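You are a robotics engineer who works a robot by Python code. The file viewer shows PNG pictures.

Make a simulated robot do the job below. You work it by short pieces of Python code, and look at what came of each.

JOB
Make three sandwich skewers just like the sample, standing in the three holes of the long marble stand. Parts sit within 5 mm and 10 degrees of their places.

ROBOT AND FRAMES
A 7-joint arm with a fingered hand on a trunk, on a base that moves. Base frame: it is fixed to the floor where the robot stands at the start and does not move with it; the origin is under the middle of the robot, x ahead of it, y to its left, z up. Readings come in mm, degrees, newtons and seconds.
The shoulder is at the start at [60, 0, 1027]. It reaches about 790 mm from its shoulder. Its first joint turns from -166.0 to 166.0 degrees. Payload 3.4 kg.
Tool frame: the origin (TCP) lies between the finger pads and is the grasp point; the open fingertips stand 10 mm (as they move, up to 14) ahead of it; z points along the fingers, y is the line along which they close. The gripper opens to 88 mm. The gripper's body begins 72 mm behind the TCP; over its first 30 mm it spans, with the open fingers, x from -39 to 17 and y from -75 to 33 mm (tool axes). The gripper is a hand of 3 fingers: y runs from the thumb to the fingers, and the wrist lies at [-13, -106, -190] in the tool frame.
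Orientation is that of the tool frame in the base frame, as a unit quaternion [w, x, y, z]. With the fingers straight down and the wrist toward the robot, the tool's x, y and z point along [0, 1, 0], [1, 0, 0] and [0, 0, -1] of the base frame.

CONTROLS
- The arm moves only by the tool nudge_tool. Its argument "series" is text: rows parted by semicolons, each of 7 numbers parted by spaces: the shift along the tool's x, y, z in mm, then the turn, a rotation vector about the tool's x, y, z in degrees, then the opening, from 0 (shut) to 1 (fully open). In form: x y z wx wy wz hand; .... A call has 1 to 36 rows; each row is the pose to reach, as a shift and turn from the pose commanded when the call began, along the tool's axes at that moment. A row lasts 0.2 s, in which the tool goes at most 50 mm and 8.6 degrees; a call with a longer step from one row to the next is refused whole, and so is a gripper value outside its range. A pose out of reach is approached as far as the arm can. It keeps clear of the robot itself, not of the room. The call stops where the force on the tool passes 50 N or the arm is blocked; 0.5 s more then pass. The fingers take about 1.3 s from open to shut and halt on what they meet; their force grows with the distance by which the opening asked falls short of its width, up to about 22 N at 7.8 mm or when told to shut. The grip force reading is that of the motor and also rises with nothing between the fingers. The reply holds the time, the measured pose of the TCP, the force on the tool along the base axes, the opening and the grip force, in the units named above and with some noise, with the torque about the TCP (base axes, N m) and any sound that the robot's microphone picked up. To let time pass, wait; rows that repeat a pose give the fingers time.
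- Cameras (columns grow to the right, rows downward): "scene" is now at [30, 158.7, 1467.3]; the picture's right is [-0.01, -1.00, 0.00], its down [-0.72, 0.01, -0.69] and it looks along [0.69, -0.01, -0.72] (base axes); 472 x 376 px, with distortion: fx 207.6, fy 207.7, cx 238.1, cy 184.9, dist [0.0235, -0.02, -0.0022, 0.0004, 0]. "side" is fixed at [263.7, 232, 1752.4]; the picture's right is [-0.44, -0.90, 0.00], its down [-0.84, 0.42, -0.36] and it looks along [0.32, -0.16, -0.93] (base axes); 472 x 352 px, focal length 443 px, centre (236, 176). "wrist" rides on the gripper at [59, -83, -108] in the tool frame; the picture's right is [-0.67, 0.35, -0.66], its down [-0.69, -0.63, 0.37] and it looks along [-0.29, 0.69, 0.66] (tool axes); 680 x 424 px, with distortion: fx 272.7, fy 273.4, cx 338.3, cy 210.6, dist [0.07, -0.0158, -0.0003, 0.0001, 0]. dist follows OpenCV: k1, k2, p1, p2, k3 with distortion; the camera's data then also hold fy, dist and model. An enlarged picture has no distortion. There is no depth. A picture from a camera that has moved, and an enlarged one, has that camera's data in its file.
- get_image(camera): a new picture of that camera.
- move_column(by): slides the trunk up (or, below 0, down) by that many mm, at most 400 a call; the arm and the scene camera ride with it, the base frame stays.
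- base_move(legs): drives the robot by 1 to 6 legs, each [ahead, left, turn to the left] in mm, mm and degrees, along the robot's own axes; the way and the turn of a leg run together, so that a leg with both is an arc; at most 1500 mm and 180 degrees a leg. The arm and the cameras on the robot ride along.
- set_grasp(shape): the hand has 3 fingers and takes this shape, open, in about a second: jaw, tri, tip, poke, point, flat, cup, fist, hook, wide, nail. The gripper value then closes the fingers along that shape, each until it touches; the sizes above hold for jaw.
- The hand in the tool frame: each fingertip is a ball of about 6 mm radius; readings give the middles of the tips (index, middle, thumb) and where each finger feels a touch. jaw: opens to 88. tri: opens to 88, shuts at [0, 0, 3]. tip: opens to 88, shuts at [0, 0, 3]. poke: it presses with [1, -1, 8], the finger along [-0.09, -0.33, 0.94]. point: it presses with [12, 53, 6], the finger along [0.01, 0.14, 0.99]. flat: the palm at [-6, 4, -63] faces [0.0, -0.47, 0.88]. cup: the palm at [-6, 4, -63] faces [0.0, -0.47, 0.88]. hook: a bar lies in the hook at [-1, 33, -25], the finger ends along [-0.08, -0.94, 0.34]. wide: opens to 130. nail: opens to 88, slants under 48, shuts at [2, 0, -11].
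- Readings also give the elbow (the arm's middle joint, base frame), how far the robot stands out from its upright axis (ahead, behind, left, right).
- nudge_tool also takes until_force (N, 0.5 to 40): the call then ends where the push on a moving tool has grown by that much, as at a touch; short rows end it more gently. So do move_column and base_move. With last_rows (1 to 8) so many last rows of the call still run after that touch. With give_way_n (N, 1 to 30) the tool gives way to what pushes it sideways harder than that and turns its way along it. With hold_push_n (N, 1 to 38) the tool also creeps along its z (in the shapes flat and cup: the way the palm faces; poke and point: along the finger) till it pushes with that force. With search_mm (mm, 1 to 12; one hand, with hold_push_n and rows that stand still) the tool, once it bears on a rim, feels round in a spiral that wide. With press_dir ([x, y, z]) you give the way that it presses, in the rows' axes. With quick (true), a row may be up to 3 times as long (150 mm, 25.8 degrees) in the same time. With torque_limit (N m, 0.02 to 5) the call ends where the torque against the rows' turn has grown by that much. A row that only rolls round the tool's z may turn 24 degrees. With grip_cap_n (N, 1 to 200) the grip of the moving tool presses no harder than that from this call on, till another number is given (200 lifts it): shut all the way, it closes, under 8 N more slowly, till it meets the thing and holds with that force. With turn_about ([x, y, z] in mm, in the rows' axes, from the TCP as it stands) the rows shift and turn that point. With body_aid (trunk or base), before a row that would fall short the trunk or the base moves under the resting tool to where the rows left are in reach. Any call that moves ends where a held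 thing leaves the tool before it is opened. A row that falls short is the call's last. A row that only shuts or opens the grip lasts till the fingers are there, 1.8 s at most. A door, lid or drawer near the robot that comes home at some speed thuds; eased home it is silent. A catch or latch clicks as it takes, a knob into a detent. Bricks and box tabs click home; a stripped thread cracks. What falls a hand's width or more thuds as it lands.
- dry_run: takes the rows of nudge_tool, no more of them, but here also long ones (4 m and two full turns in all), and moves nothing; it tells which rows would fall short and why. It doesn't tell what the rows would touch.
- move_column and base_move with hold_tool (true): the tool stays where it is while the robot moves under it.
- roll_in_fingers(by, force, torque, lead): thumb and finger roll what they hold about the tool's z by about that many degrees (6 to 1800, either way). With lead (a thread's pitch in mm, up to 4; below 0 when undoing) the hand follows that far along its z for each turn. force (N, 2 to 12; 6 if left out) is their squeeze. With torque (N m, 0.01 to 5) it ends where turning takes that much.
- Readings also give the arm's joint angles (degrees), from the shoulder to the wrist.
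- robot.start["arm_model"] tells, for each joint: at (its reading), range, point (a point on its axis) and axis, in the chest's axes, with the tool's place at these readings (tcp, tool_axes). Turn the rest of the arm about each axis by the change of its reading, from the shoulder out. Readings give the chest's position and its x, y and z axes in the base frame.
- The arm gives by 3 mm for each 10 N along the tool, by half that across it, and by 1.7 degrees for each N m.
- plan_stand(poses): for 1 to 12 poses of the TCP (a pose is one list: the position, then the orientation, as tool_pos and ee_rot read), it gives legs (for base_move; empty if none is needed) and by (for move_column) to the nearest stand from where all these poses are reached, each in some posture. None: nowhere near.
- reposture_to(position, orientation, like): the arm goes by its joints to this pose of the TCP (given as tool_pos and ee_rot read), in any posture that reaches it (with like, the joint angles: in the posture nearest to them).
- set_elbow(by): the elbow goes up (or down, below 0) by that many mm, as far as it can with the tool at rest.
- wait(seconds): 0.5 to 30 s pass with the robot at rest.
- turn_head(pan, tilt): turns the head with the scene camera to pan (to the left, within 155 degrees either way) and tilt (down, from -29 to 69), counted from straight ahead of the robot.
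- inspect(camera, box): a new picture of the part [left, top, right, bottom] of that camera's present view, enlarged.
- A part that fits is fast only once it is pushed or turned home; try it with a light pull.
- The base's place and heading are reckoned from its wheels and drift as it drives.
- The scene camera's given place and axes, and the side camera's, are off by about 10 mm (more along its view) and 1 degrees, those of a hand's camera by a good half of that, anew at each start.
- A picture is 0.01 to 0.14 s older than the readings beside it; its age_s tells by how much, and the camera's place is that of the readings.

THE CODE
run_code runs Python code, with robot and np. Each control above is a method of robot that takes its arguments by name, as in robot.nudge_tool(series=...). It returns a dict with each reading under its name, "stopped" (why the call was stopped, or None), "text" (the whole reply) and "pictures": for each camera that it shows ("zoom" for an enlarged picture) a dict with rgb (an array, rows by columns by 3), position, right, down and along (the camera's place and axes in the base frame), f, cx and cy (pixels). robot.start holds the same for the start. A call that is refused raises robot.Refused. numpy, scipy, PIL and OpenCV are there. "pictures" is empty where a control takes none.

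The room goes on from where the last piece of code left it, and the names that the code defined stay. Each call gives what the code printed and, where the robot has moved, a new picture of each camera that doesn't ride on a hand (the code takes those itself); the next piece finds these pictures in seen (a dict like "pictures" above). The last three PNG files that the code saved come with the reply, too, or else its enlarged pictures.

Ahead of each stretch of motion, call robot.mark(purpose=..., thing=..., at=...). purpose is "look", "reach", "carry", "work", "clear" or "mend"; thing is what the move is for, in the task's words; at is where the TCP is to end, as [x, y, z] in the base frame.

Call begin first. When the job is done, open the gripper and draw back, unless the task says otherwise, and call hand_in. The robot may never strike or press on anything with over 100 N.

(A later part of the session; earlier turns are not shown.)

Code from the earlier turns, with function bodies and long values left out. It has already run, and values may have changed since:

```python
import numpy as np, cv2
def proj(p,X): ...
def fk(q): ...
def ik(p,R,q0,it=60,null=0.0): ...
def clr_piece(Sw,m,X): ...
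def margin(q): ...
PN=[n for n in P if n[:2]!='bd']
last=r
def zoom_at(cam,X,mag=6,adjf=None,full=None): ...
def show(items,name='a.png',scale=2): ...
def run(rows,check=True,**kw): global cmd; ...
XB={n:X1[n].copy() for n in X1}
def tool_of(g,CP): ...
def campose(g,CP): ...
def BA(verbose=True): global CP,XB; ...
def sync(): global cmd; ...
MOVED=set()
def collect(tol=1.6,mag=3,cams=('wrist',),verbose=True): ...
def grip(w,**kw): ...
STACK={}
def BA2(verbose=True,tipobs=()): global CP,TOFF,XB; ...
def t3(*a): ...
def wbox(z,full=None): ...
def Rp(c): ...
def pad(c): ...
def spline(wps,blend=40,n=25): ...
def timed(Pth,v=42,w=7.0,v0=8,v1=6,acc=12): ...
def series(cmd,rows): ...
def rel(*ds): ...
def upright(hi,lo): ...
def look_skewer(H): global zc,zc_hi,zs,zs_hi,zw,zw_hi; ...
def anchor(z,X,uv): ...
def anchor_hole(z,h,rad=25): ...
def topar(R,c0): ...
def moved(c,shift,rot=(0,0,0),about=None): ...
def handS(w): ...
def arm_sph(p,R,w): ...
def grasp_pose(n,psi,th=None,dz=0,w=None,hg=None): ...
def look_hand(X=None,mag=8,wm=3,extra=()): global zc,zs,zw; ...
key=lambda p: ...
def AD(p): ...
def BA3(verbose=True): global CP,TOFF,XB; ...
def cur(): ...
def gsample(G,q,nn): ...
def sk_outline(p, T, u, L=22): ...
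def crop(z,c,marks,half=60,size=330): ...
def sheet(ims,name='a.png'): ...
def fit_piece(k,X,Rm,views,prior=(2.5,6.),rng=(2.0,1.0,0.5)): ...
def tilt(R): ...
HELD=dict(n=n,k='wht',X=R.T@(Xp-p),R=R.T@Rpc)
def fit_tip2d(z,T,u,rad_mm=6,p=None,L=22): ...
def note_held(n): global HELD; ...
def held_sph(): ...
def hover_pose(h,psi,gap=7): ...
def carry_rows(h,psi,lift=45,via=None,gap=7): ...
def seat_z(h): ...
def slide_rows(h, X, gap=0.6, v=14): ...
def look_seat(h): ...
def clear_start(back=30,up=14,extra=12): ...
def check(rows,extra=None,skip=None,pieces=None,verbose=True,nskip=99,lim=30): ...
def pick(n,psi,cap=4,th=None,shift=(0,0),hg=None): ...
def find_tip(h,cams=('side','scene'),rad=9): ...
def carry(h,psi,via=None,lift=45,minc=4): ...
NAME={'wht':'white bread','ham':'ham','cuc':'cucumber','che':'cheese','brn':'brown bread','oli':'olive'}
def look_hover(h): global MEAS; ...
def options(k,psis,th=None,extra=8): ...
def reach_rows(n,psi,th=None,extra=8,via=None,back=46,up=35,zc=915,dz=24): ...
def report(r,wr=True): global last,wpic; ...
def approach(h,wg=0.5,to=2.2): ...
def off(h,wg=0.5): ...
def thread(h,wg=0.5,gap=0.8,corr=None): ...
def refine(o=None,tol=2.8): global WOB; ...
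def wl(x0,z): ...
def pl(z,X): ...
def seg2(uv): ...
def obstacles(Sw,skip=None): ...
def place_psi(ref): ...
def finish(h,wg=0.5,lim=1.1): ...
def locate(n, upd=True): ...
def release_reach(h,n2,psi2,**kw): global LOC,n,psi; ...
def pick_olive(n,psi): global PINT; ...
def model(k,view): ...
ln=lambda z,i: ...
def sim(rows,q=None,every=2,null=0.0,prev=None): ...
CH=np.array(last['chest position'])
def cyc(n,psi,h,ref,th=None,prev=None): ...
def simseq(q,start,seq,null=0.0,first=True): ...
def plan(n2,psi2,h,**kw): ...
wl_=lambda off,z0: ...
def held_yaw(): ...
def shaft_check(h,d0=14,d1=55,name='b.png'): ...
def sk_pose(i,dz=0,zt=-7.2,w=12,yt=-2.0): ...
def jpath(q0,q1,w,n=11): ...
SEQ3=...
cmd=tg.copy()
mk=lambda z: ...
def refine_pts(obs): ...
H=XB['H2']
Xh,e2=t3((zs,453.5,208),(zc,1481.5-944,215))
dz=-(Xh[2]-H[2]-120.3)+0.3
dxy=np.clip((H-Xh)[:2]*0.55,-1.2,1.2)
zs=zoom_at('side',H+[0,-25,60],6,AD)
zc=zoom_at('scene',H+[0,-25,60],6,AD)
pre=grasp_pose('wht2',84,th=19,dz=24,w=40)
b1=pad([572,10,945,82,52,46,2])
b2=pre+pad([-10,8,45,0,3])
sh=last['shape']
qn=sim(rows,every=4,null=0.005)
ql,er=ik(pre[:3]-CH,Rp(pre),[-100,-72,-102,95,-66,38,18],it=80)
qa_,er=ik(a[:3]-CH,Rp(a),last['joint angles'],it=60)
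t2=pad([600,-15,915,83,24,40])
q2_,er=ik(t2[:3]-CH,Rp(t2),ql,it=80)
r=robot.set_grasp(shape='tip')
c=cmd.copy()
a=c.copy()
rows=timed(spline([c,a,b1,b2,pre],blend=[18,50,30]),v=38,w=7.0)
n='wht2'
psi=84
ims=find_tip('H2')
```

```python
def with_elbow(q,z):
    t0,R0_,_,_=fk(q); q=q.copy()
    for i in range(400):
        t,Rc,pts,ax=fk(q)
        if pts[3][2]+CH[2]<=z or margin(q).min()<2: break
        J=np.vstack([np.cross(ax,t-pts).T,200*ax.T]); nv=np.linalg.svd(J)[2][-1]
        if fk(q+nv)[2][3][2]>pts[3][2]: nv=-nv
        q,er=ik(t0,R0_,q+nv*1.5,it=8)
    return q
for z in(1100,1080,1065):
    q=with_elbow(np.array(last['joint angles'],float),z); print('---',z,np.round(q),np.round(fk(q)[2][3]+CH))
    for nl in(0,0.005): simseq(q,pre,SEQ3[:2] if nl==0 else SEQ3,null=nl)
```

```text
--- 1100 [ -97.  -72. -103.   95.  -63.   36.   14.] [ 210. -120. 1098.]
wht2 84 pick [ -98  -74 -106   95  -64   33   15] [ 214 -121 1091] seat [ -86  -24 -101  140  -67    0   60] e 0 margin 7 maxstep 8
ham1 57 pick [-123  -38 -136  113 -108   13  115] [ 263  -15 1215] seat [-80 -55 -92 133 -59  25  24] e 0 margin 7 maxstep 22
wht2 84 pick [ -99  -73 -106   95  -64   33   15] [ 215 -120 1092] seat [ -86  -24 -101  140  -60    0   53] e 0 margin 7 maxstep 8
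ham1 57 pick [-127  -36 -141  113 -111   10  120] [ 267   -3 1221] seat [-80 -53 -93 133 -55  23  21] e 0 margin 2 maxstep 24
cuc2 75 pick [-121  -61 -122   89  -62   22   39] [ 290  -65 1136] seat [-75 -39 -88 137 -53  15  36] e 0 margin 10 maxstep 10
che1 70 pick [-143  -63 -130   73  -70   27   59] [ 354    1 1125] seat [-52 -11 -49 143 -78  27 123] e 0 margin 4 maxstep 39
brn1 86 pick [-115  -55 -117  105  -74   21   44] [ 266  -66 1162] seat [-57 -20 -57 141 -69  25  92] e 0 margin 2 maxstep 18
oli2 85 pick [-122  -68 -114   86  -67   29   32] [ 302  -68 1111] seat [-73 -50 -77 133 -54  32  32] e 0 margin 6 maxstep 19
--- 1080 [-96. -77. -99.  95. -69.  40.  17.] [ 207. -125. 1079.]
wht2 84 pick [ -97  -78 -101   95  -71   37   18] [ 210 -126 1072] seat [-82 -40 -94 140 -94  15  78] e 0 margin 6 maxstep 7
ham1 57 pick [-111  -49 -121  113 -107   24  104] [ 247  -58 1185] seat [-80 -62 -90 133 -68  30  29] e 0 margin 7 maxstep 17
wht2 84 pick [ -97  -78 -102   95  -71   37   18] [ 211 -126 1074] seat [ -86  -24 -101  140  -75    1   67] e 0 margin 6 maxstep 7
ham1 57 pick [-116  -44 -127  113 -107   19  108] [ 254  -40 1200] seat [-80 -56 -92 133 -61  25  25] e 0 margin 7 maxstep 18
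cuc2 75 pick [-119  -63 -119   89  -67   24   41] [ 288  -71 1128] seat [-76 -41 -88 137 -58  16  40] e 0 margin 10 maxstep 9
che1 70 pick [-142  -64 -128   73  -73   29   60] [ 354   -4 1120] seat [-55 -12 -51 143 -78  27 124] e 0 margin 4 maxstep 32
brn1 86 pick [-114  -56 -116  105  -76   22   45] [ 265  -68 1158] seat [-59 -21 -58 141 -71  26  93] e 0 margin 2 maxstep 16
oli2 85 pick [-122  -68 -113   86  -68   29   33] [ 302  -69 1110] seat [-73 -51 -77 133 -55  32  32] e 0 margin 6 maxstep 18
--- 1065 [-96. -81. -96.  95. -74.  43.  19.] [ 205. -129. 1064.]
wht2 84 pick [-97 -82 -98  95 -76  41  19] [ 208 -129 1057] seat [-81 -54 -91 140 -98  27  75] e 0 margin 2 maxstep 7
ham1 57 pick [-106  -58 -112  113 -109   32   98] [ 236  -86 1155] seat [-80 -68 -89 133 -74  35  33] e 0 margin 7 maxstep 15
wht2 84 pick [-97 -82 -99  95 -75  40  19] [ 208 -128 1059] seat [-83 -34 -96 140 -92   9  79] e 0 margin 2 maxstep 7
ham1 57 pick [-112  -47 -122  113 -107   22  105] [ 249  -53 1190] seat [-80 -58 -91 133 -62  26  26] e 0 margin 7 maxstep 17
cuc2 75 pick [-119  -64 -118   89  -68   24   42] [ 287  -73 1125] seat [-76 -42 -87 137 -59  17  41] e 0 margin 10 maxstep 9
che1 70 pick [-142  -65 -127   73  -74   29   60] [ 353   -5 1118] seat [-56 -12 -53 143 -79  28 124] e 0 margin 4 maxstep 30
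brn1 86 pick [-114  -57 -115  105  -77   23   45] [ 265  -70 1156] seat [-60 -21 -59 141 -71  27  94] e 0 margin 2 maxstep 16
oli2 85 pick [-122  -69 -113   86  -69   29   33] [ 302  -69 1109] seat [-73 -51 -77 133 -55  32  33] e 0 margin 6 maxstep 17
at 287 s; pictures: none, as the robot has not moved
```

```python
r=robot.set_elbow(by=-120); report(r); LOC=locate(n)
assert np.linalg.norm((LOC[0]-XB[n])[:2])<1.5
im=pick(n,psi,th=19); im2=held_yaw(); ims=find_tip('H2'); sheet([im,im2]+ims,'b.png'); pp=place_psi(80); print(pp)
assert last['width']>24
carry('H2',pp)
```

```text
stop: None t 288.5 pos [627.6 -45.4 860.6] err [-2.   -1.25 -1.01] [83.8 19.2  0.1] F [-0.6, -0.6, 0.3] w 39.8 gf 0.1 tips [0.1, 25.9, 2.7] [0.3, -25.9, 2.1] q [-96. -78. -98.  95. -71.  41.  18.] elb z 1075.2
refine 5 landmarks [ 1.19 -1.15 -0.48 -0.    0.01  0.  ] rms 0.19
target wht2 seen at [-0.12 -0.08] score 8.8 (array([-0.6,  1.4]), -7.9) inl 0.91
descend [  0.38   1.26 -23.76   0.     0.  ]
stop: None t 291.3 pos [628.7 -45.2 837.5] err [-0.9  -1.05 -0.11] [83.9 19.   0. ] F [0.2, -0.5, 0.1] w 26.0 gf 3.7 tips [0.6, 20.2, 3.1] [0.1, -20.6, 3.7] q [ -98.  -74. -106.   95.  -64.   34.   14.] elb z 1092.2
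  >> touch: [[-0.8, 15.6, 4.0], -, [-0.1, -16.1, 2.9]]
refine 5 landmarks [ 0.69 -0.81  0.53 -0.    0.02  0.02] rms 0.2
held [ 2.1  -1.07 -2.42] moved by [ 0.43 -0.13] score 7.2
held tilt, yaw (array([0.4, 2.1]), -8.4) was -7.5 inl 0.81
tip H2 [  0.1    4.72 120.3 ] agree True {'side': ([0.14, 4.7], 4.7), 'scene': ([0.02, 4.76], 4.7)}
80.7
n 12 clear {'hand:sample': (22, 0), 'hand:rack': (12, 0), 'hand:H2': (22, 8), 'held:rack': (24, 0), 'held:H2': (20, 8), 'held:pieces': (23, 0), 'hand:H2own': (18, 11), 'held:H2own': (5, 11)} | q_end [-67. -48. -65. 132. -53.  38.  44.   0.] margin 11.0 max e 0.0
stop: None t 295.0 pos [511.6 100.5 998.7] err [-0.49 -0.57  0.01] [80.8 19.2 -0.2] F [0.0, 0.2, -0.1] w 26.0 gf 3.8 tips [0.6, 20.2, 3.1] [0.1, -20.6, 3.7] q [-65. -44. -64. 131. -46.  35.  39.] elb z 1225.1
  >> touch: [[-0.2, 16.3, 3.6], -, [0.0, -16.5, 2.9]]
refine 4 landmarks [ 1.06 -0.11  0.16 -0.01 -0.01  0.02] rms 0.13
bottom hole - tip: wrist [-0.22 -0.07  7.87] 9.2 fixed [-0.18 -0.02  7.87] 0.96 | top pred [-0.22  0.21 21.86] tilt (array([0.8, 0.4]), -9.8) inl 0.75
at 295 s; pictures: scene, side, b.png, a.png
```

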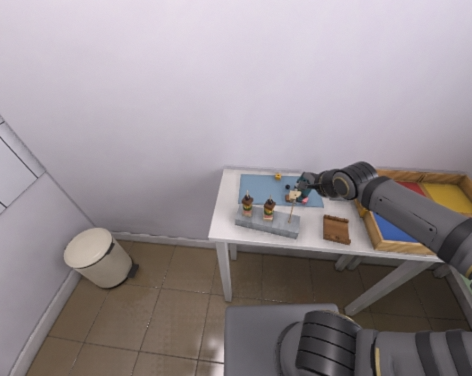

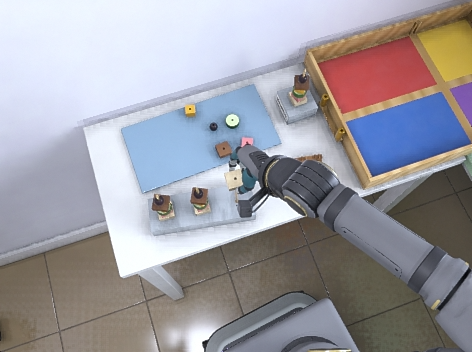

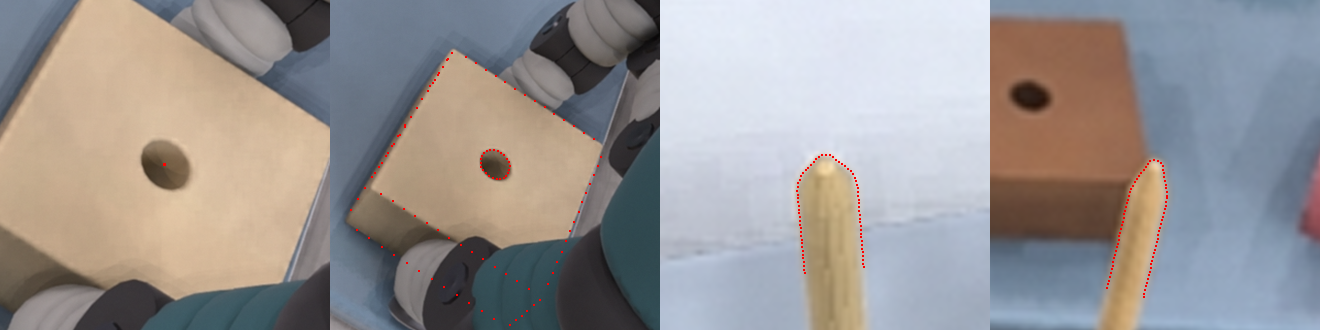

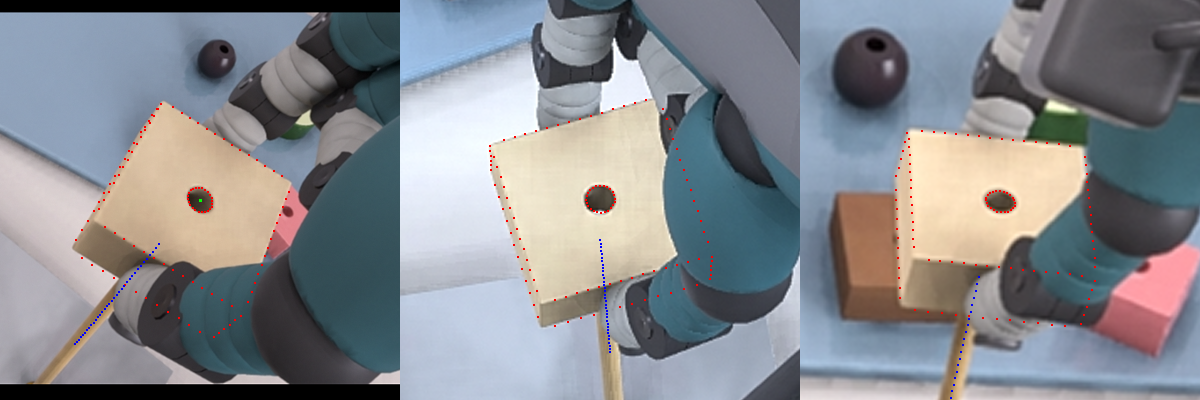

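```python
s=cmd+pad([0,-4,-126]); rows=timed(spline([cmd,s]),v=15)
for nl in(0,0.005,0.01): print(nl); sim(rows,every=2,null=nl)
print(robot.dry_run(series=series(cmd,rows))['text'].split('\n')[0])
```

```text
0
0 [512. 101. 990.  81.  19.   0.   0.] [-64. -43. -65. 132. -47.  33.  40.] 0.0 [ 101.  -38. 1227.] [ 396.   45. 1165.]
2 [512. 100. 962.  81.  19.   0.   0.] [-66. -40. -70. 135. -49.  27.  41.] 0.0 [ 108.  -34. 1232.] [ 396.   44. 1137.]
4 [512.  99. 934.  81.  19.   0.   0.] [-68. -37. -76. 137. -52.  20.  42.] 0.0 [ 120.  -27. 1239.] [ 396.   43. 1109.]
6 [512.  98. 906.  81.  19.   0.   0.] [-73. -32. -85. 139. -54.  12.  44.] 0.0 [ 138.  -16. 1248.] [ 396.   42. 1081.]
8 [512.  97. 879.  81.  19.   0.   0.] [-82. -27. -96. 140. -55.   4.  46.] 0.0 [ 160.   -1. 1256.] [ 396.   42. 1055.]
9 [512.  97. 873.  81.  19.   0.   0.] [ -85.  -26. -100.  140.  -55.    2.   46.] 0.0 [ 167.    3. 1258.] [ 396.   41. 1048.]
0.005
0 [512. 101. 990.  81.  19.   0.   0.] [-64. -43. -65. 132. -47.  33.  40.] 0.0 [ 101.  -38. 1228.] [ 396.   45. 1165.]
2 [512. 100. 962.  81.  19.   0.   0.] [-66. -40. -70. 135. -49.  27.  41.] 0.0 [ 108.  -33. 1233.] [ 396.   44. 1137.]
4 [512.  99. 934.  81.  19.   0.   0.] [-68. -37. -76. 137. -51.  20.  42.] 0.0 [ 120.  -26. 1240.] [ 396.   43. 1109.]
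6 [512.  98. 906.  81.  19.   0.   0.] [-73. -32. -85. 139. -53.  12.  43.] 0.0 [ 138.  -15. 1248.] [ 396.   42. 1081.]
8 [512.  97. 879.  81.  19.   0.   0.] [-82. -27. -96. 140. -54.   4.  45.] 0.0 [ 161.   -1. 1256.] [ 396.   42. 1055.]
9 [512.  97. 873.  81.  19.   0.   0.] [ -85.  -26. -100.  140.  -54.    2.   45.] 0.0 [ 167.    4. 1258.] [ 396.   41. 1048.]
0.01
0 [512. 101. 990.  81.  19.   0.   0.] [-64. -42. -65. 132. -47.  33.  40.] 0.0 [ 101.  -38. 1228.] [ 396.   45. 1165.]
2 [512. 100. 962.  81.  19.   0.   0.] [-65. -40. -70. 135. -48.  27.  40.] 0.0 [ 108.  -32. 1234.] [ 396.   44. 1137.]
4 [512.  99. 934.  81.  19.   0.   0.] [-68. -36. -76. 137. -50.  20.  41.] 0.0 [ 120.  -24. 1241.] [ 396.   43. 1109.]
6 [512.  98. 906.  81.  19.   0.   0.] [-73. -32. -85. 139. -52.  12.  42.] 0.0 [ 138.  -14. 1249.] [ 396.   42. 1081.]
8 [512.  97. 879.  81.  19.   0.   0.] [-82. -27. -96. 140. -53.   4.  44.] 0.0 [ 161.   -0. 1257.] [ 396.   42. 1055.]
9 [512.  97. 873.  81.  19.   0.   0.] [ -85.  -26. -100.  140.  -53.    2.   44.] 0.0 [ 167.    4. 1258.] [ 396.   41. 1048.]
every row is in reach
at 295 s; pictures: scene, side
```

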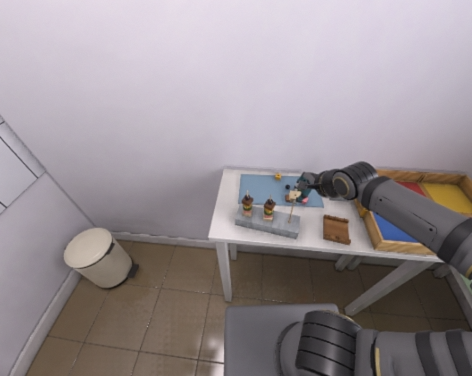

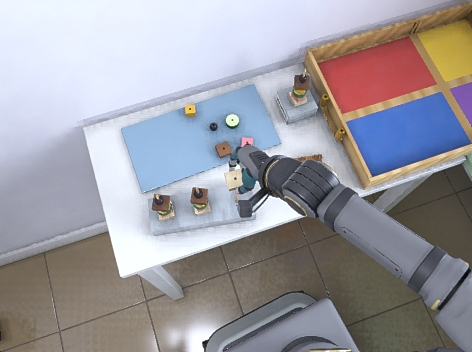

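```python
ok=finish('H2',0.5); print(ok)
options('ham',[57.2,62,67],extra=9)
sync(); rows=plan('ham1',57.2,'H2',extra=9,back=42,up=35,via=[pad([595,20,912,62,20,34])])
```

```text
n 16 clear {'hand:stand': (3, 15), 'hand:H2own': (10, 11)} | q_end [ -85.  -26. -100.  140.  -55.    2.   46.    0.] margin 7.0 max e 0.0
stop: None t 298.8 pos [511.3  96.5 871.2] err [-0.67 -0.12 -0.98] [80.7 18.9  0. ] F [-0.9, 0.6, 0.2] w 25.9 gf 3.7 tips [0.6, 20.2, 3.1] [0.1, -20.6, 3.7] q [ -86.  -26. -101.  140.  -61.    2.   52.] elb z 1259.8
  >> touch: [[-0.4, 15.9, 3.2], -, [0.4, -15.9, 3.1]]
top - seat [-0.29  0.8  -0.26]
True
ham1 57: pc 24 brn1 tall 30 wall 137 | 62: pc 25 cuc2 tall 27 wall 136 | 67: pc 22 cuc2 tall 26 wall 134
n 10 clear {'hand:stand': (4, 0), 'hand:H2own': (13, 0), 'hand:pieces': (24, 9), 'hand:H2': (26, 6)} | q_end [-128.  -36. -142.  113. -112.    9.  121.    0.] margin 0.0 max e 0.9
every row is in reach
0 [511.  90. 877.  81.  19.  44.   0.] [-81. -30. -97. 139. -62.   5.  50.] 0.0 [ 157.  -11. 1251.] [ 394.   35. 1052.]
3 [549.  38. 909.  72.  19.  39.   0.] [-81. -35. -96. 129. -59.  15.  50.] 0.0 [ 154.  -31. 1238.] [ 424.    0. 1084.]
6 [618.  14. 879.  59.  20.  33.   0.] [-121.  -29. -135.  115.  -73.    8.   82.] 0.0 [ 241.   12. 1243.] [ 488.    3. 1053.]
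9 [630.  11. 838.  57.  20.  33.   0.] [-125.  -37. -138.  113. -109.   11.  116.] 0.0 [ 265.   -9. 1218.] [ 499.    4. 1012.]
at 299 s; pictures: scene, side, b.png, a.png
```

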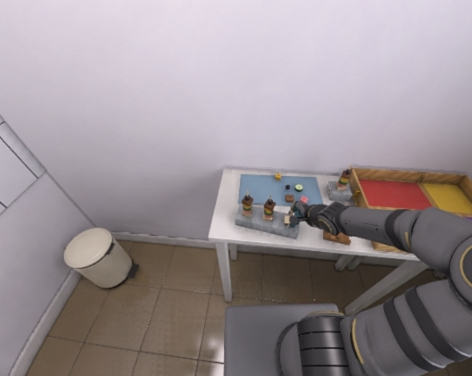

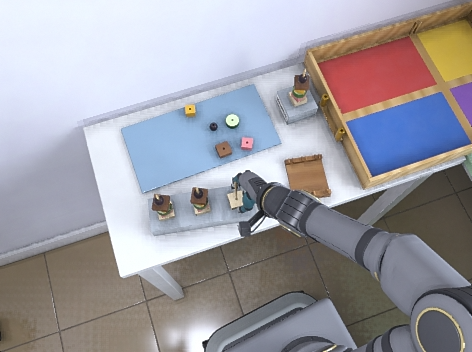

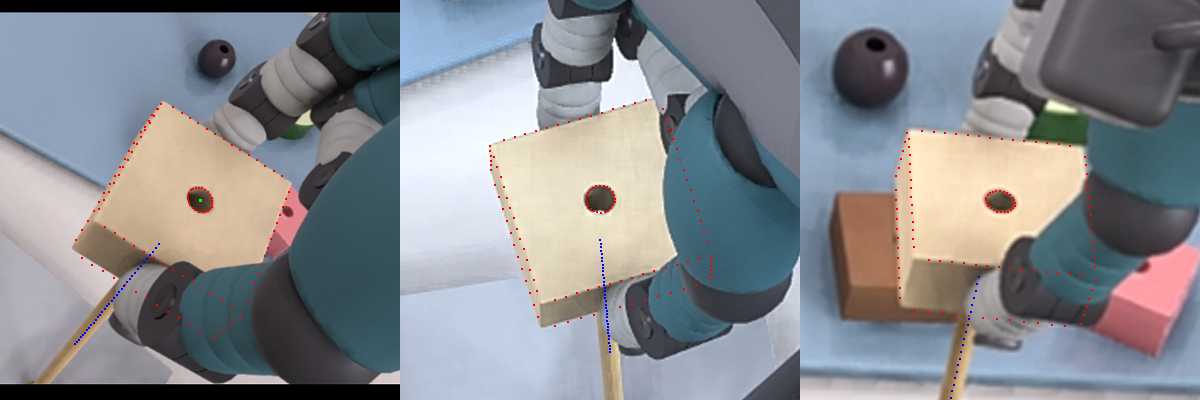

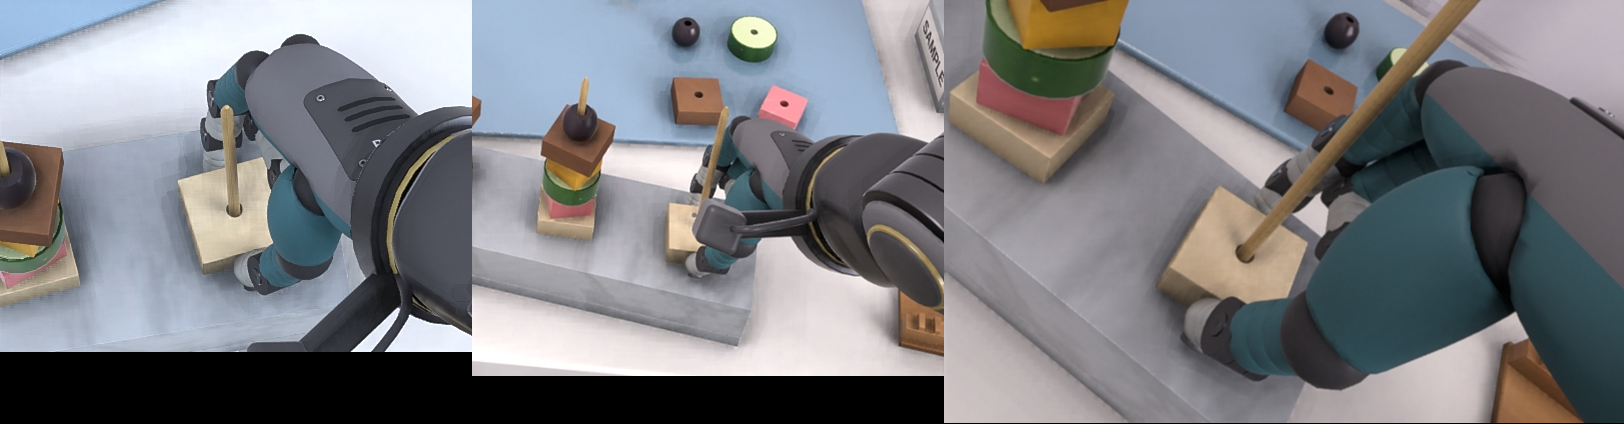

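```python
def score(rows,null=0.0,q=None):
    q=np.array(last['joint angles'],float) if q is None else q; prev=cmd; mg=99; me=0; mv=0; m6=99
    for i,r in enumerate(rows):
        q0=q.copy()
        for t in(.25,.5,.75,1): x=prev+(r-prev)*t; q,er=ik(x[:3]-CH,Rp(x),q,it=14,null=null); me=max(me,er)
        prev=r; mv=max(mv,np.abs(q-q0).max())
        if i>1: mg=min(mg,margin(q).min()); m6=min(m6,abs(q[5]))
    return dict(margin=round(mg),e=round(me,1),step=round(mv),q6=round(m6),q=np.round(q).astype(int).tolist())
for ps,th_ in((57.2,20),(57.2,17),(64,18),(64,22),(57.2,24)):
  for via in([595,20,912,62,20],[595,20,912,50,18],[595,20,912,78,20],[595,20,912,66,10],[595,20,912,66,30],[590,10,930,70,14]):
    c,a,rows=reach_rows('ham1',ps,th=th_,extra=9,back=42,up=35,via=[pad(via+[34])]); print(ps,th_,via,score(np.vstack([rows,[grasp_pose('ham1',ps,th=th_)]])))
```

```text
57.2 20 [595, 20, 912, 62, 20] {'margin': 0, 'e': np.float64(0.7), 'step': 27, 'q6': 5, 'q': [-128, -36, -141, 113, -111, 10, 120]}
57.2 20 [595, 20, 912, 50, 18] {'margin': 2, 'e': np.float64(0.0), 'step': 26, 'q6': 6, 'q': [-128, -36, -141, 113, -111, 10, 120]}
57.2 20 [595, 20, 912, 78, 20] {'margin': 0, 'e': np.float64(0.2), 'step': 27, 'q6': 5, 'q': [-128, -36, -141, 113, -111, 10, 120]}
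57.2 20 [595, 20, 912, 66, 10] {'margin': 8, 'e': np.float64(0.0), 'step': 20, 'q6': 9, 'q': [-125, -37, -138, 113, -109, 11, 116]}
57.2 20 [595, 20, 912, 66, 30] {'margin': 0, 'e': np.float64(19.9), 'step': 27, 'q6': 3, 'q': [-128, -36, -141, 113, -111, 10, 120]}
57.2 20 [590, 10, 930, 70, 14] {'margin': 6, 'e': np.float64(0.0), 'step': 22, 'q6': 8, 'q': [-126, -37, -139, 113, -110, 11, 118]}
57.2 17 [595, 20, 912, 62, 20] {'margin': 0, 'e': np.float64(0.0), 'step': 21, 'q6': 10, 'q': [-133, -34, -147, 112, -102, 10, 113]}
57.2 17 [595, 20, 912, 50, 18] {'margin': 0, 'e': np.float64(0.0), 'step': 20, 'q6': 10, 'q': [-133, -34, -147, 112, -102, 10, 113]}
57.2 17 [595, 20, 912, 78, 20] {'margin': 2, 'e': np.float64(0.0), 'step': 19, 'q6': 11, 'q': [-132, -34, -145, 112, -102, 11, 112]}
57.2 17 [595, 20, 912, 66, 10] {'margin': 8, 'e': np.float64(0.0), 'step': 16, 'q6': 14, 'q': [-127, -36, -139, 112, -102, 14, 109]}
57.2 17 [595, 20, 912, 66, 30] {'margin': 0, 'e': np.float64(2.3), 'step': 24, 'q6': 6, 'q': [-133, -34, -147, 112, -102, 10, 113]}
57.2 17 [590, 10, 930, 70, 14] {'margin': 7, 'e': np.float64(0.0), 'step': 16, 'q6': 13, 'q': [-128, -36, -140, 112, -102, 13, 110]}
64 18 [595, 20, 912, 62, 20] {'margin': 0, 'e': np.float64(2.0), 'step': 17, 'q6': 3, 'q': [-132, -35, -147, 111, -85, 3, 89]}
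64 18 [595, 20, 912, 50, 18] {'margin': 0, 'e': np.float64(0.7), 'step': 21, 'q6': 3, 'q': [-132, -35, -147, 111, -85, 3, 89]}
64 18 [595, 20, 912, 78, 20] {'margin': 2, 'e': np.float64(0.0), 'step': 16, 'q6': 4, 'q': [-130, -35, -145, 111, -87, 4, 90]}
64 18 [595, 20, 912, 66, 10] {'margin': 6, 'e': np.float64(0.0), 'step': 16, 'q6': 7, 'q': [-126, -37, -141, 111, -90, 7, 91]}
64 18 [595, 20, 912, 66, 30] {'margin': 0, 'e': np.float64(25.3), 'step': 16, 'q6': 2, 'q': [-133, -34, -147, 111, -81, 2, 86]}
64 18 [590, 10, 930, 70, 14] {'margin': 6, 'e': np.float64(0.0), 'step': 16, 'q6': 6, 'q': [-127, -37, -141, 111, -90, 6, 91]}
64 22 [595, 20, 912, 62, 20] {'margin': 0, 'e': np.float64(3.3), 'step': 16, 'q6': 1, 'q': [-130, -35, -147, 111, -72, -1, 77]}
64 22 [595, 20, 912, 50, 18] {'margin': 0, 'e': np.float64(7.4), 'step': 21, 'q6': 1, 'q': [-130, -35, -147, 111, -75, -1, 80]}
64 22 [595, 20, 912, 78, 20] {'margin': 0, 'e': np.float64(4.9), 'step': 17, 'q6': 1, 'q': [-130, -35, -147, 111, -74, -1, 78]}
64 22 [595, 20, 912, 66, 10] {'margin': 0, 'e': np.float64(11.6), 'step': 18, 'q6': 1, 'q': [-131, -35, -147, 111, -78, -1, 83]}
64 22 [595, 20, 912, 66, 30] {'margin': 0, 'e': np.float64(0.0), 'step': 14, 'q6': 1, 'q': [-129, -36, -147, 111, -67, -1, 72]}
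64 22 [590, 10, 930, 70, 14] {'margin': 0, 'e': np.float64(9.4), 'step': 18, 'q6': 1, 'q': [-130, -35, -147, 111, -76, -1, 82]}
57.2 24 [595, 20, 912, 62, 20] {'margin': 0, 'e': np.float64(71.6), 'step': 41, 'q6': 0, 'q': [-136, -32, -147, 114, -14, -5, 29]}
57.2 24 [595, 20, 912, 50, 18] {'margin': 1, 'e': np.float64(0.8), 'step': 19, 'q6': 3, 'q': [-118, -41, -132, 114, -117, 12, 122]}
57.2 24 [595, 20, 912, 78, 20] {'margin': 0, 'e': np.float64(71.8), 'step': 41, 'q6': 0, 'q': [-136, -32, -147, 114, -14, -5, 29]}
57.2 24 [595, 20, 912, 66, 10] {'margin': 2, 'e': np.float64(0.0), 'step': 17, 'q6': 2, 'q': [-117, -42, -131, 114, -117, 12, 121]}
57.2 24 [595, 20, 912, 66, 30] {'margin': 0, 'e': np.float64(69.5), 'step': 37, 'q6': 1, 'q': [-136, -32, -147, 114, -13, -5, 28]}
57.2 24 [590, 10, 930, 70, 14] {'margin': 0, 'e': np.float64(73.1), 'step': 44, 'q6': 1, 'q': [-136, -32, -147, 114, -14, -5, 29]}
at 299 s; pictures: none, as the robot has not moved
```

```python
release_reach('H2','ham1',57.2,th=18,extra=9,back=44,up=35,via=[pad([595,18,912,66,10,34])])
g=grasp_pose('ham1',57.2,th=18); print(score(np.array([cmd+(g-cmd)*t for t in(.3,.6,.8,1)])))
```

```text
n 9 clear {'hand:stand': (4, 0), 'hand:H2own': (13, 0), 'hand:H2': (25, 6)} | q_end [-125.  -33. -138.  112.  -87.   12.   96.    0.] margin 8.0 max e 0.0
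stop: None t 300.1 pos [511.2  96.3 871. ] err [-0.5  -0.85 -0.12] [80.6 18.9  0. ] F [-1.3, -0.2, 0.0] w 43.1 gf 0.0 tips [0.1, 27.8, 3.7] [-0.4, -29.8, 3.3] q [ -86.  -26. -101.  140.  -61.    2.   52.] elb z 1259.8
stop: None t 302.8 pos [630.8  11.4 862.8] err [0.63 0.07 0.72] [57.  18.  -0.2] F [0.3, -0.7, 0.3] w 33.8 gf 0.1 tips [-0.4, 23.2, 3.4] [-0.7, -22.4, 3.1] q [-121.  -35. -133.  112.  -88.   14.   95.] elb z 1227.0
refine 4 landmarks [ 0.79 -0.8  -0.06 -0.03  0.03  0.09] rms 0.24
target ham1 seen at [0.04 0.11] score 7.8 (array([-1.1,  0.6]), -32.7) inl 0.86
{'margin': 12, 'e': np.float64(0.0), 'step': 5, 'q6': 15, 'q': [-123, -39, -135, 113, -104, 15, 109]}
at 303 s; pictures: scene, side, a.png
```

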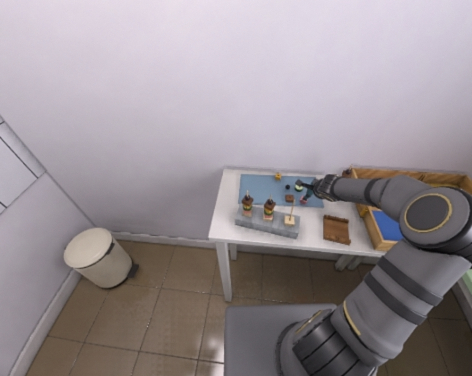

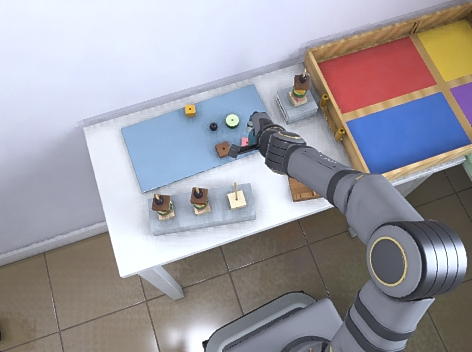

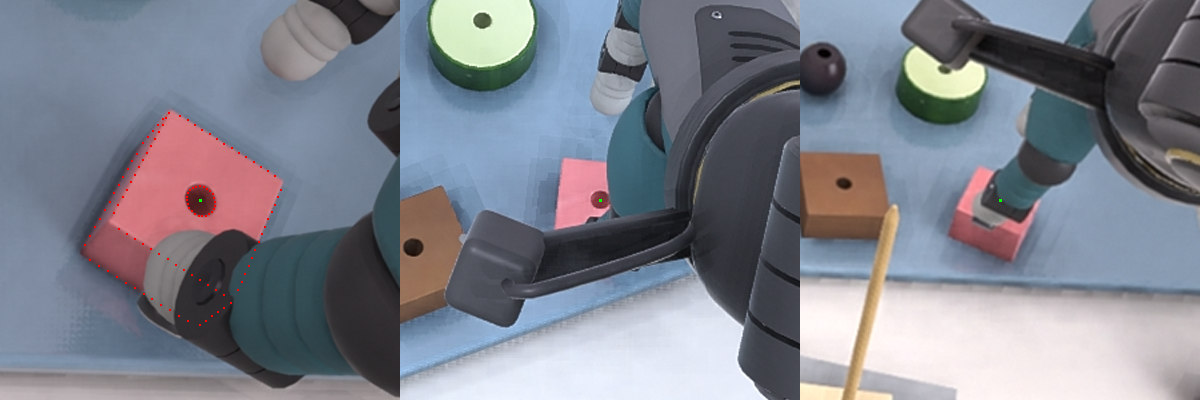

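```python
im=pick(n,psi,th=18); im2=held_yaw(); ims=find_tip('H2'); sheet([im,im2]+ims,'b.png'); pp=place_psi(96); print(pp)
assert last['width']>16
rows=carry_rows('H2',pp); s_=score(rows); print(s_); assert s_['e']<1 and s_['margin']>3
carry('H2',pp)
```

```text
descend [ -1.16   0.52 -24.08   0.     0.  ]
stop: None t 305.5 pos [629.4  10.8 837.5] err [-0.77 -0.53 -0.58] [57.  18.1 -0. ] F [-0.3, 0.2, 0.5] w 19.8 gf 3.6 tips [-0.6, 16.3, 2.8] [-0.4, -16.9, 3.1] q [-116.  -44. -126.  112. -104.   20.  104.] elb z 1202.9
  >> touch: [[-0.3, 12.7, 3.6], -, [0.2, -12.3, 3.7]]
refine 4 landmarks [ 1.32 -1.03 -0.89  0.    0.03 -0.04] rms 0.23
held [ 2.46 -0.92 -3.25] moved by [ 0.35 -0.2 ] score 6.5
held tilt, yaw (array([0. , 0.4]), -33.0) was -32.8 inl 0.83
tip H2 [  1.26   3.97 120.3 ] agree True {'side': ([1.27, 4.0], 4.7), 'scene': ([1.26, 3.91], 4.8)}
96.0
{'margin': 22, 'e': np.float64(0.0), 'step': 17, 'q6': 20, 'q': [-76, -59, -69, 125, -51, 47, 26]}
n 12 clear {'hand:H2': (24, 8), 'hand:pieces': (26, 0), 'held:H2': (22, 8), 'held:pieces': (25, 0), 'hand:H2own': (14, 11), 'held:H2own': (5, 11)} | q_end [-76. -58. -69. 125. -50.  46.  25.   0.] margin 21.0 max e 0.0
stop: None t 308.5 pos [ 513.3  101.7 1000.3] err [-0.16  1.26  0.49] [95.9 18.3  0.1] F [-0.7, -0.4, 0.3] w 18.4 gf 4.7 tips [-0.2, 16.7, 4.1] [-0.8, -16.3, 3.0] q [-76. -58. -69. 125. -50.  46.  25.] elb z 1174.0
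  >> touch: [[-0.5, 12.2, 4.0], -, [0.1, -12.3, 2.9]]
refine 1 landmarks [ 0.16 -0.9   0.27 -0.02 -0.02 -0.04] rms 0.21
bottom hole - tip: wrist [-0.98  1.44  7.05] 8.4 fixed [-0.74  1.35  7.05] 0.95 | top pred [-0.93  1.41 23.05] tilt (array([0.2, 0.9]), 6.5) inl 0.87
at 309 s; pictures: scene, side, b.png, a.png
```

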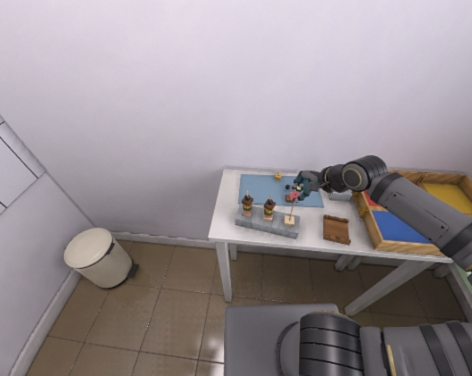

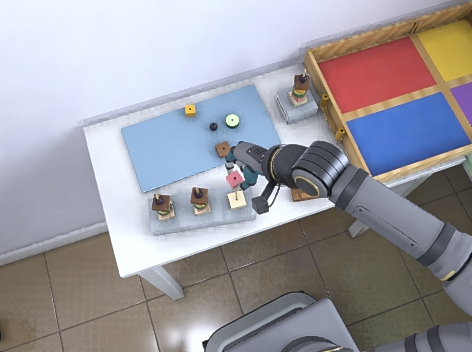

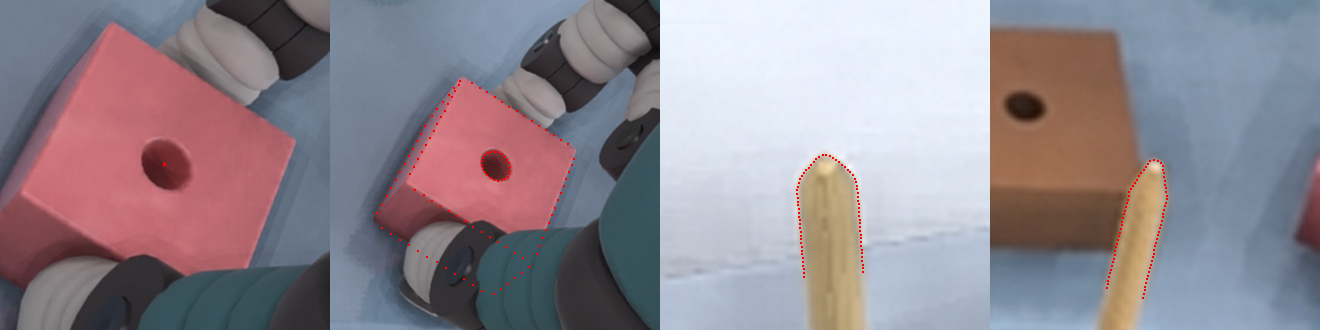

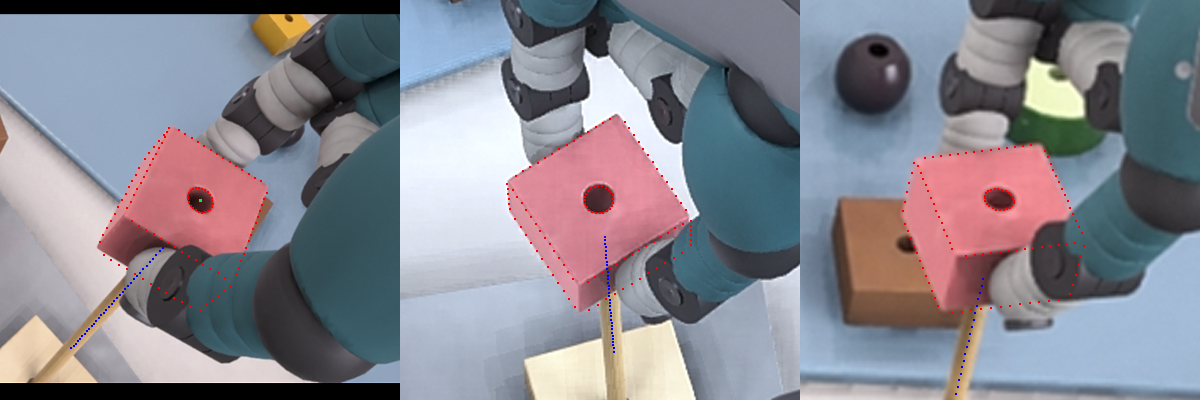

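```python
ok=finish('H2',0.75); print(ok)
options('cuc',[60,70,80,90],extra=9)
sync()
for ps in(70,80,88):
    c,a,rows=reach_rows('cuc2',ps,extra=9,back=44,up=35,via=[pad([672,22,912,ps+2,18,39])]); print(ps,score(np.vstack([rows,[grasp_pose('cuc2',ps)]])))
```

```text
stop: None t 309.4 pos [514.4 100.  994.5] err [ 1.06 -0.49 -0.51] [95.9 18.3  0.1] F [0.2, -0.4, -1.4] w 18.4 gf 4.2 tips [-0.2, 16.7, 4.1] [-0.8, -16.3, 3.0] q [-76. -58. -70. 125. -51.  45.  24.] elb z 1174.0
  >> touch: [[-0.1, 12.0, 4.2], -, [-1.0, -11.1, 2.8]]
refine 1 landmarks [-0.16 -0.18 -0.18 -0.01  0.01 -0.01] rms 0.08
bottom hole - tip: wrist [-0.48 -0.48  3.78] 8.5 fixed [0.17 0.17 3.78] 0.93 | top pred [-0.44 -0.55 19.78] tilt (array([0.2, 0.7]), 6.6) inl 0.87
off 0.011245954217156986
n 14 clear {'hand:stand': (18, 13), 'hand:H2own': (8, 4)} | q_end [-80. -56. -91. 133. -64.  27.  27.   0.] margin 14.0 max e 0.0
stop: None t 312.6 pos [511.6  95.1 886.4] err [-0.15 -0.83 -0.91] [95.9 18.3  0.1] F [0.4, 0.1, 1.4] w 18.4 gf 3.7 tips [-0.2, 16.7, 4.1] [-0.8, -16.3, 3.0] q [-80. -57. -91. 133. -64.  26.  27.] elb z 1168.2
  >> touch: [[-0.5, 12.6, 3.5], -, [-0.1, -12.2, 2.9]]
top - seat [-0.33 -0.96  0.14]
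True
cuc2 60: pc 21 brn1 tall 62 wall 69 | 70: pc 24 brn1 tall 70 wall 66 | 80: pc 27 brn1 tall 58 wall 64 | 90: pc 31 brn1 tall 44 wall 63
70 {'margin': 22, 'e': np.float64(0.0), 'step': 9, 'q6': 23, 'q': [-120, -61, -121, 91, -75, 23, 55]}
80 {'margin': 14, 'e': np.float64(0.0), 'step': 9, 'q6': 29, 'q': [-116, -70, -112, 86, -67, 29, 31]}
88 {'margin': 7, 'e': np.float64(0.0), 'step': 10, 'q6': 36, 'q': [-116, -77, -107, 81, -63, 36, 15]}
at 313 s; pictures: scene, side, b.png, a.png
```

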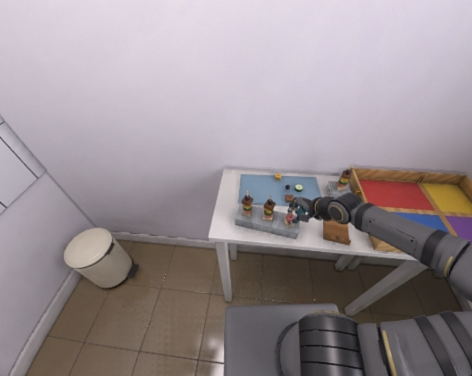

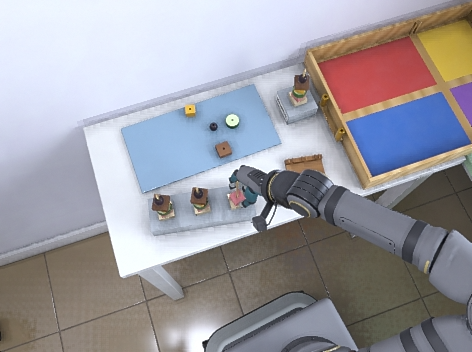

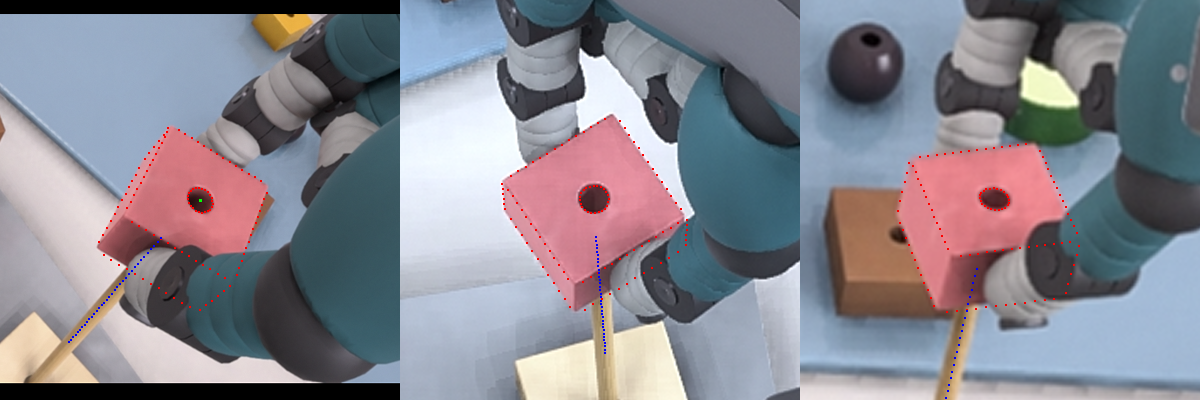

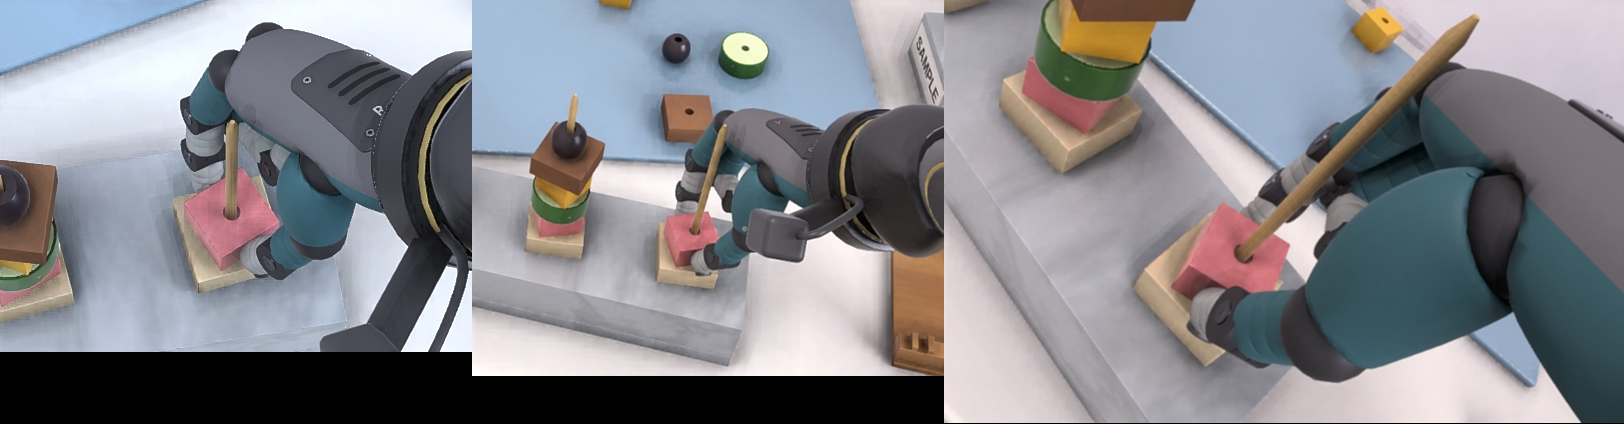

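```python
release_reach('H2','cuc2',80,extra=9,back=44,up=35,via=[pad([672,22,912,82,19,39])])
```

```text
n 10 clear {'hand:stand': (20, 0), 'hand:H2own': (13, 0)} | q_end [-115.  -68. -110.   86.  -65.   32.   30.    0.] margin 15.0 max e 0.0
stop: None t 314.1 pos [511.6  95.  886.2] err [-0.27 -0.53 -0.45] [95.9 18.3  0.1] F [0.3, -0.9, 1.0] w 33.8 gf 0.1 tips [-0.5, 24.0, 4.5] [0.7, -24.8, 3.7] q [-80. -57. -91. 133. -64.  26.  27.] elb z 1168.2
stop: None t 316.8 pos [697.7  15.  859.7] err [ 0.37 -0.72 -2.24] [80.  19.9 -0.1] F [0.0, 0.0, -0.1] w 36.5 gf 0.0 tips [0.4, 24.8, 4.1] [0.7, -26.1, 2.9] q [-116.  -68. -110.   86.  -64.   32.   30.] elb z 1114.2
refine 3 landmarks [ 1.   -0.97 -0.24 -0.01  0.    0.01] rms 0.1
target cuc2 seen at [-0.36  0.14] score 7.1 (array([ 0.3, -0.9]), -16.8) inl 0.71
at 317 s; pictures: scene, side, a.png
```

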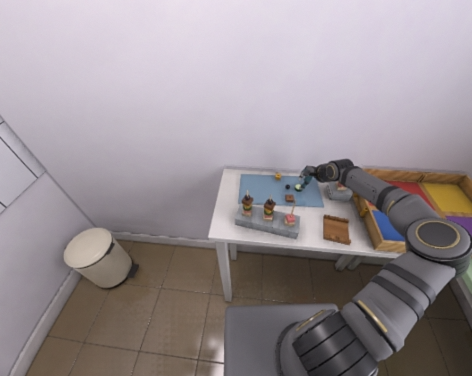

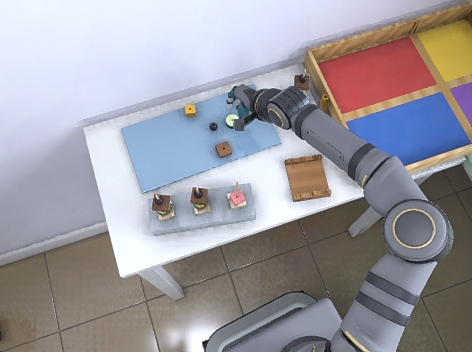

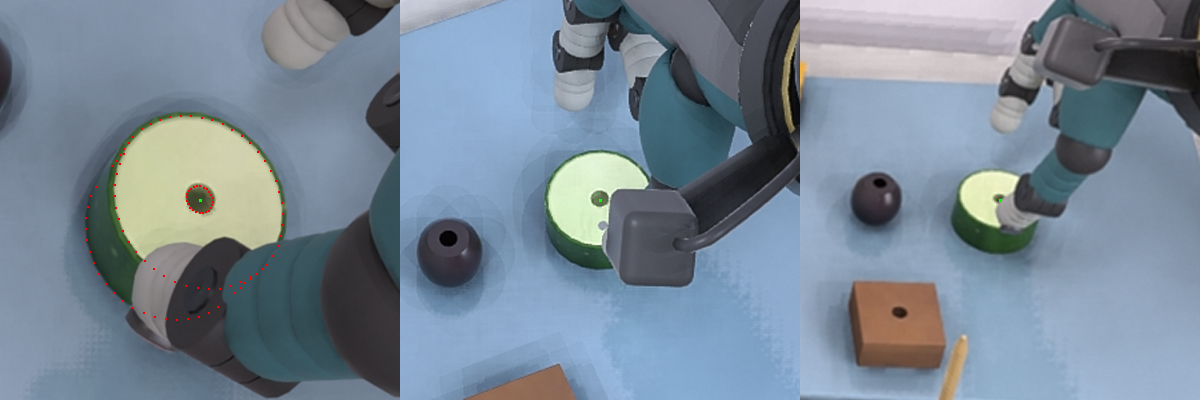

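```python
im=pick(n,psi,cap=3.5,hg=8.3); ims=find_tip('H2'); sheet([im]+ims,'b.png')
assert last['width']>22 and abs(HELD['X'][0]-1.8)<2.5
rows=carry_rows('H2',88); s_=score(rows); print(s_); assert s_['e']<1 and s_['margin']>3
carry('H2',88)
```

```text
descend [ -1.07   0.08 -22.94   0.     0.  ]
stop: None t 320.0 pos [695.3  15.4 838.2] err [-2.03 -0.32  0.76] [80.  19.9 -0.1] F [-0.6, -0.1, 0.5] w 24.7 gf 3.5 tips [-0.6, 18.8, 2.9] [1.0, -20.1, 2.9] q [-116.  -69. -113.   86.  -66.   29.   30.] elb z 1106.0
  >> touch: [[1.0, 15.5, 4.2], -, [-0.9, -15.1, 2.1]]
refine 3 landmarks [ 1.37 -0.24 -0.56 -0.    0.01 -0.08] rms 0.26
held [ 1.85 -0.53 -2.15] moved by [-0.01 -0.04] score 5.4
tip H2 [  0.44   0.17 120.3 ] agree True {'side': ([0.42, 0.23], 4.9), 'scene': ([0.47, 0.05], 4.6)}
{'margin': 19, 'e': np.float64(0.0), 'step': 8, 'q6': 33, 'q': [-71, -54, -68, 128, -51, 41, 33]}
n 12 clear {'hand:H2': (22, 8), 'held:H2': (23, 8), 'held:pieces': (21, 1), 'hand:H2own': (16, 11), 'held:H2own': (5, 11)} | q_end [-70. -54. -68. 128. -50.  42.  33.   0.] margin 15.0 max e 0.0
stop: None t 322.8 pos [ 509.    98.6 1000.8] err [-3.07  1.75  1.79] [87.9 20.3  0. ] F [-0.2, 1.3, 0.5] w 24.7 gf 3.2 tips [-0.6, 18.8, 2.9] [-0.5, -18.7, 3.1] q [-71. -55. -68. 129. -51.  42.  33.] elb z 1190.0
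  >> touch: [[0.2, 15.3, 4.0], -, [-0.5, -14.4, 1.7]]
refine 1 landmarks [ 0.09 -0.46  0.16 -0.01 -0.01 -0.02] rms 0.13
bottom hole - tip: wrist [-2.35  0.88  8.6 ] 8.1 fixed [-2.26  1.39  8.6 ] 0.83 | top pred [-2.53  0.99 22.59] tilt (array([ 0.6, -1. ]), 9.8) inl 0.7
at 323 s; pictures: scene, side, b.png, a.png
```

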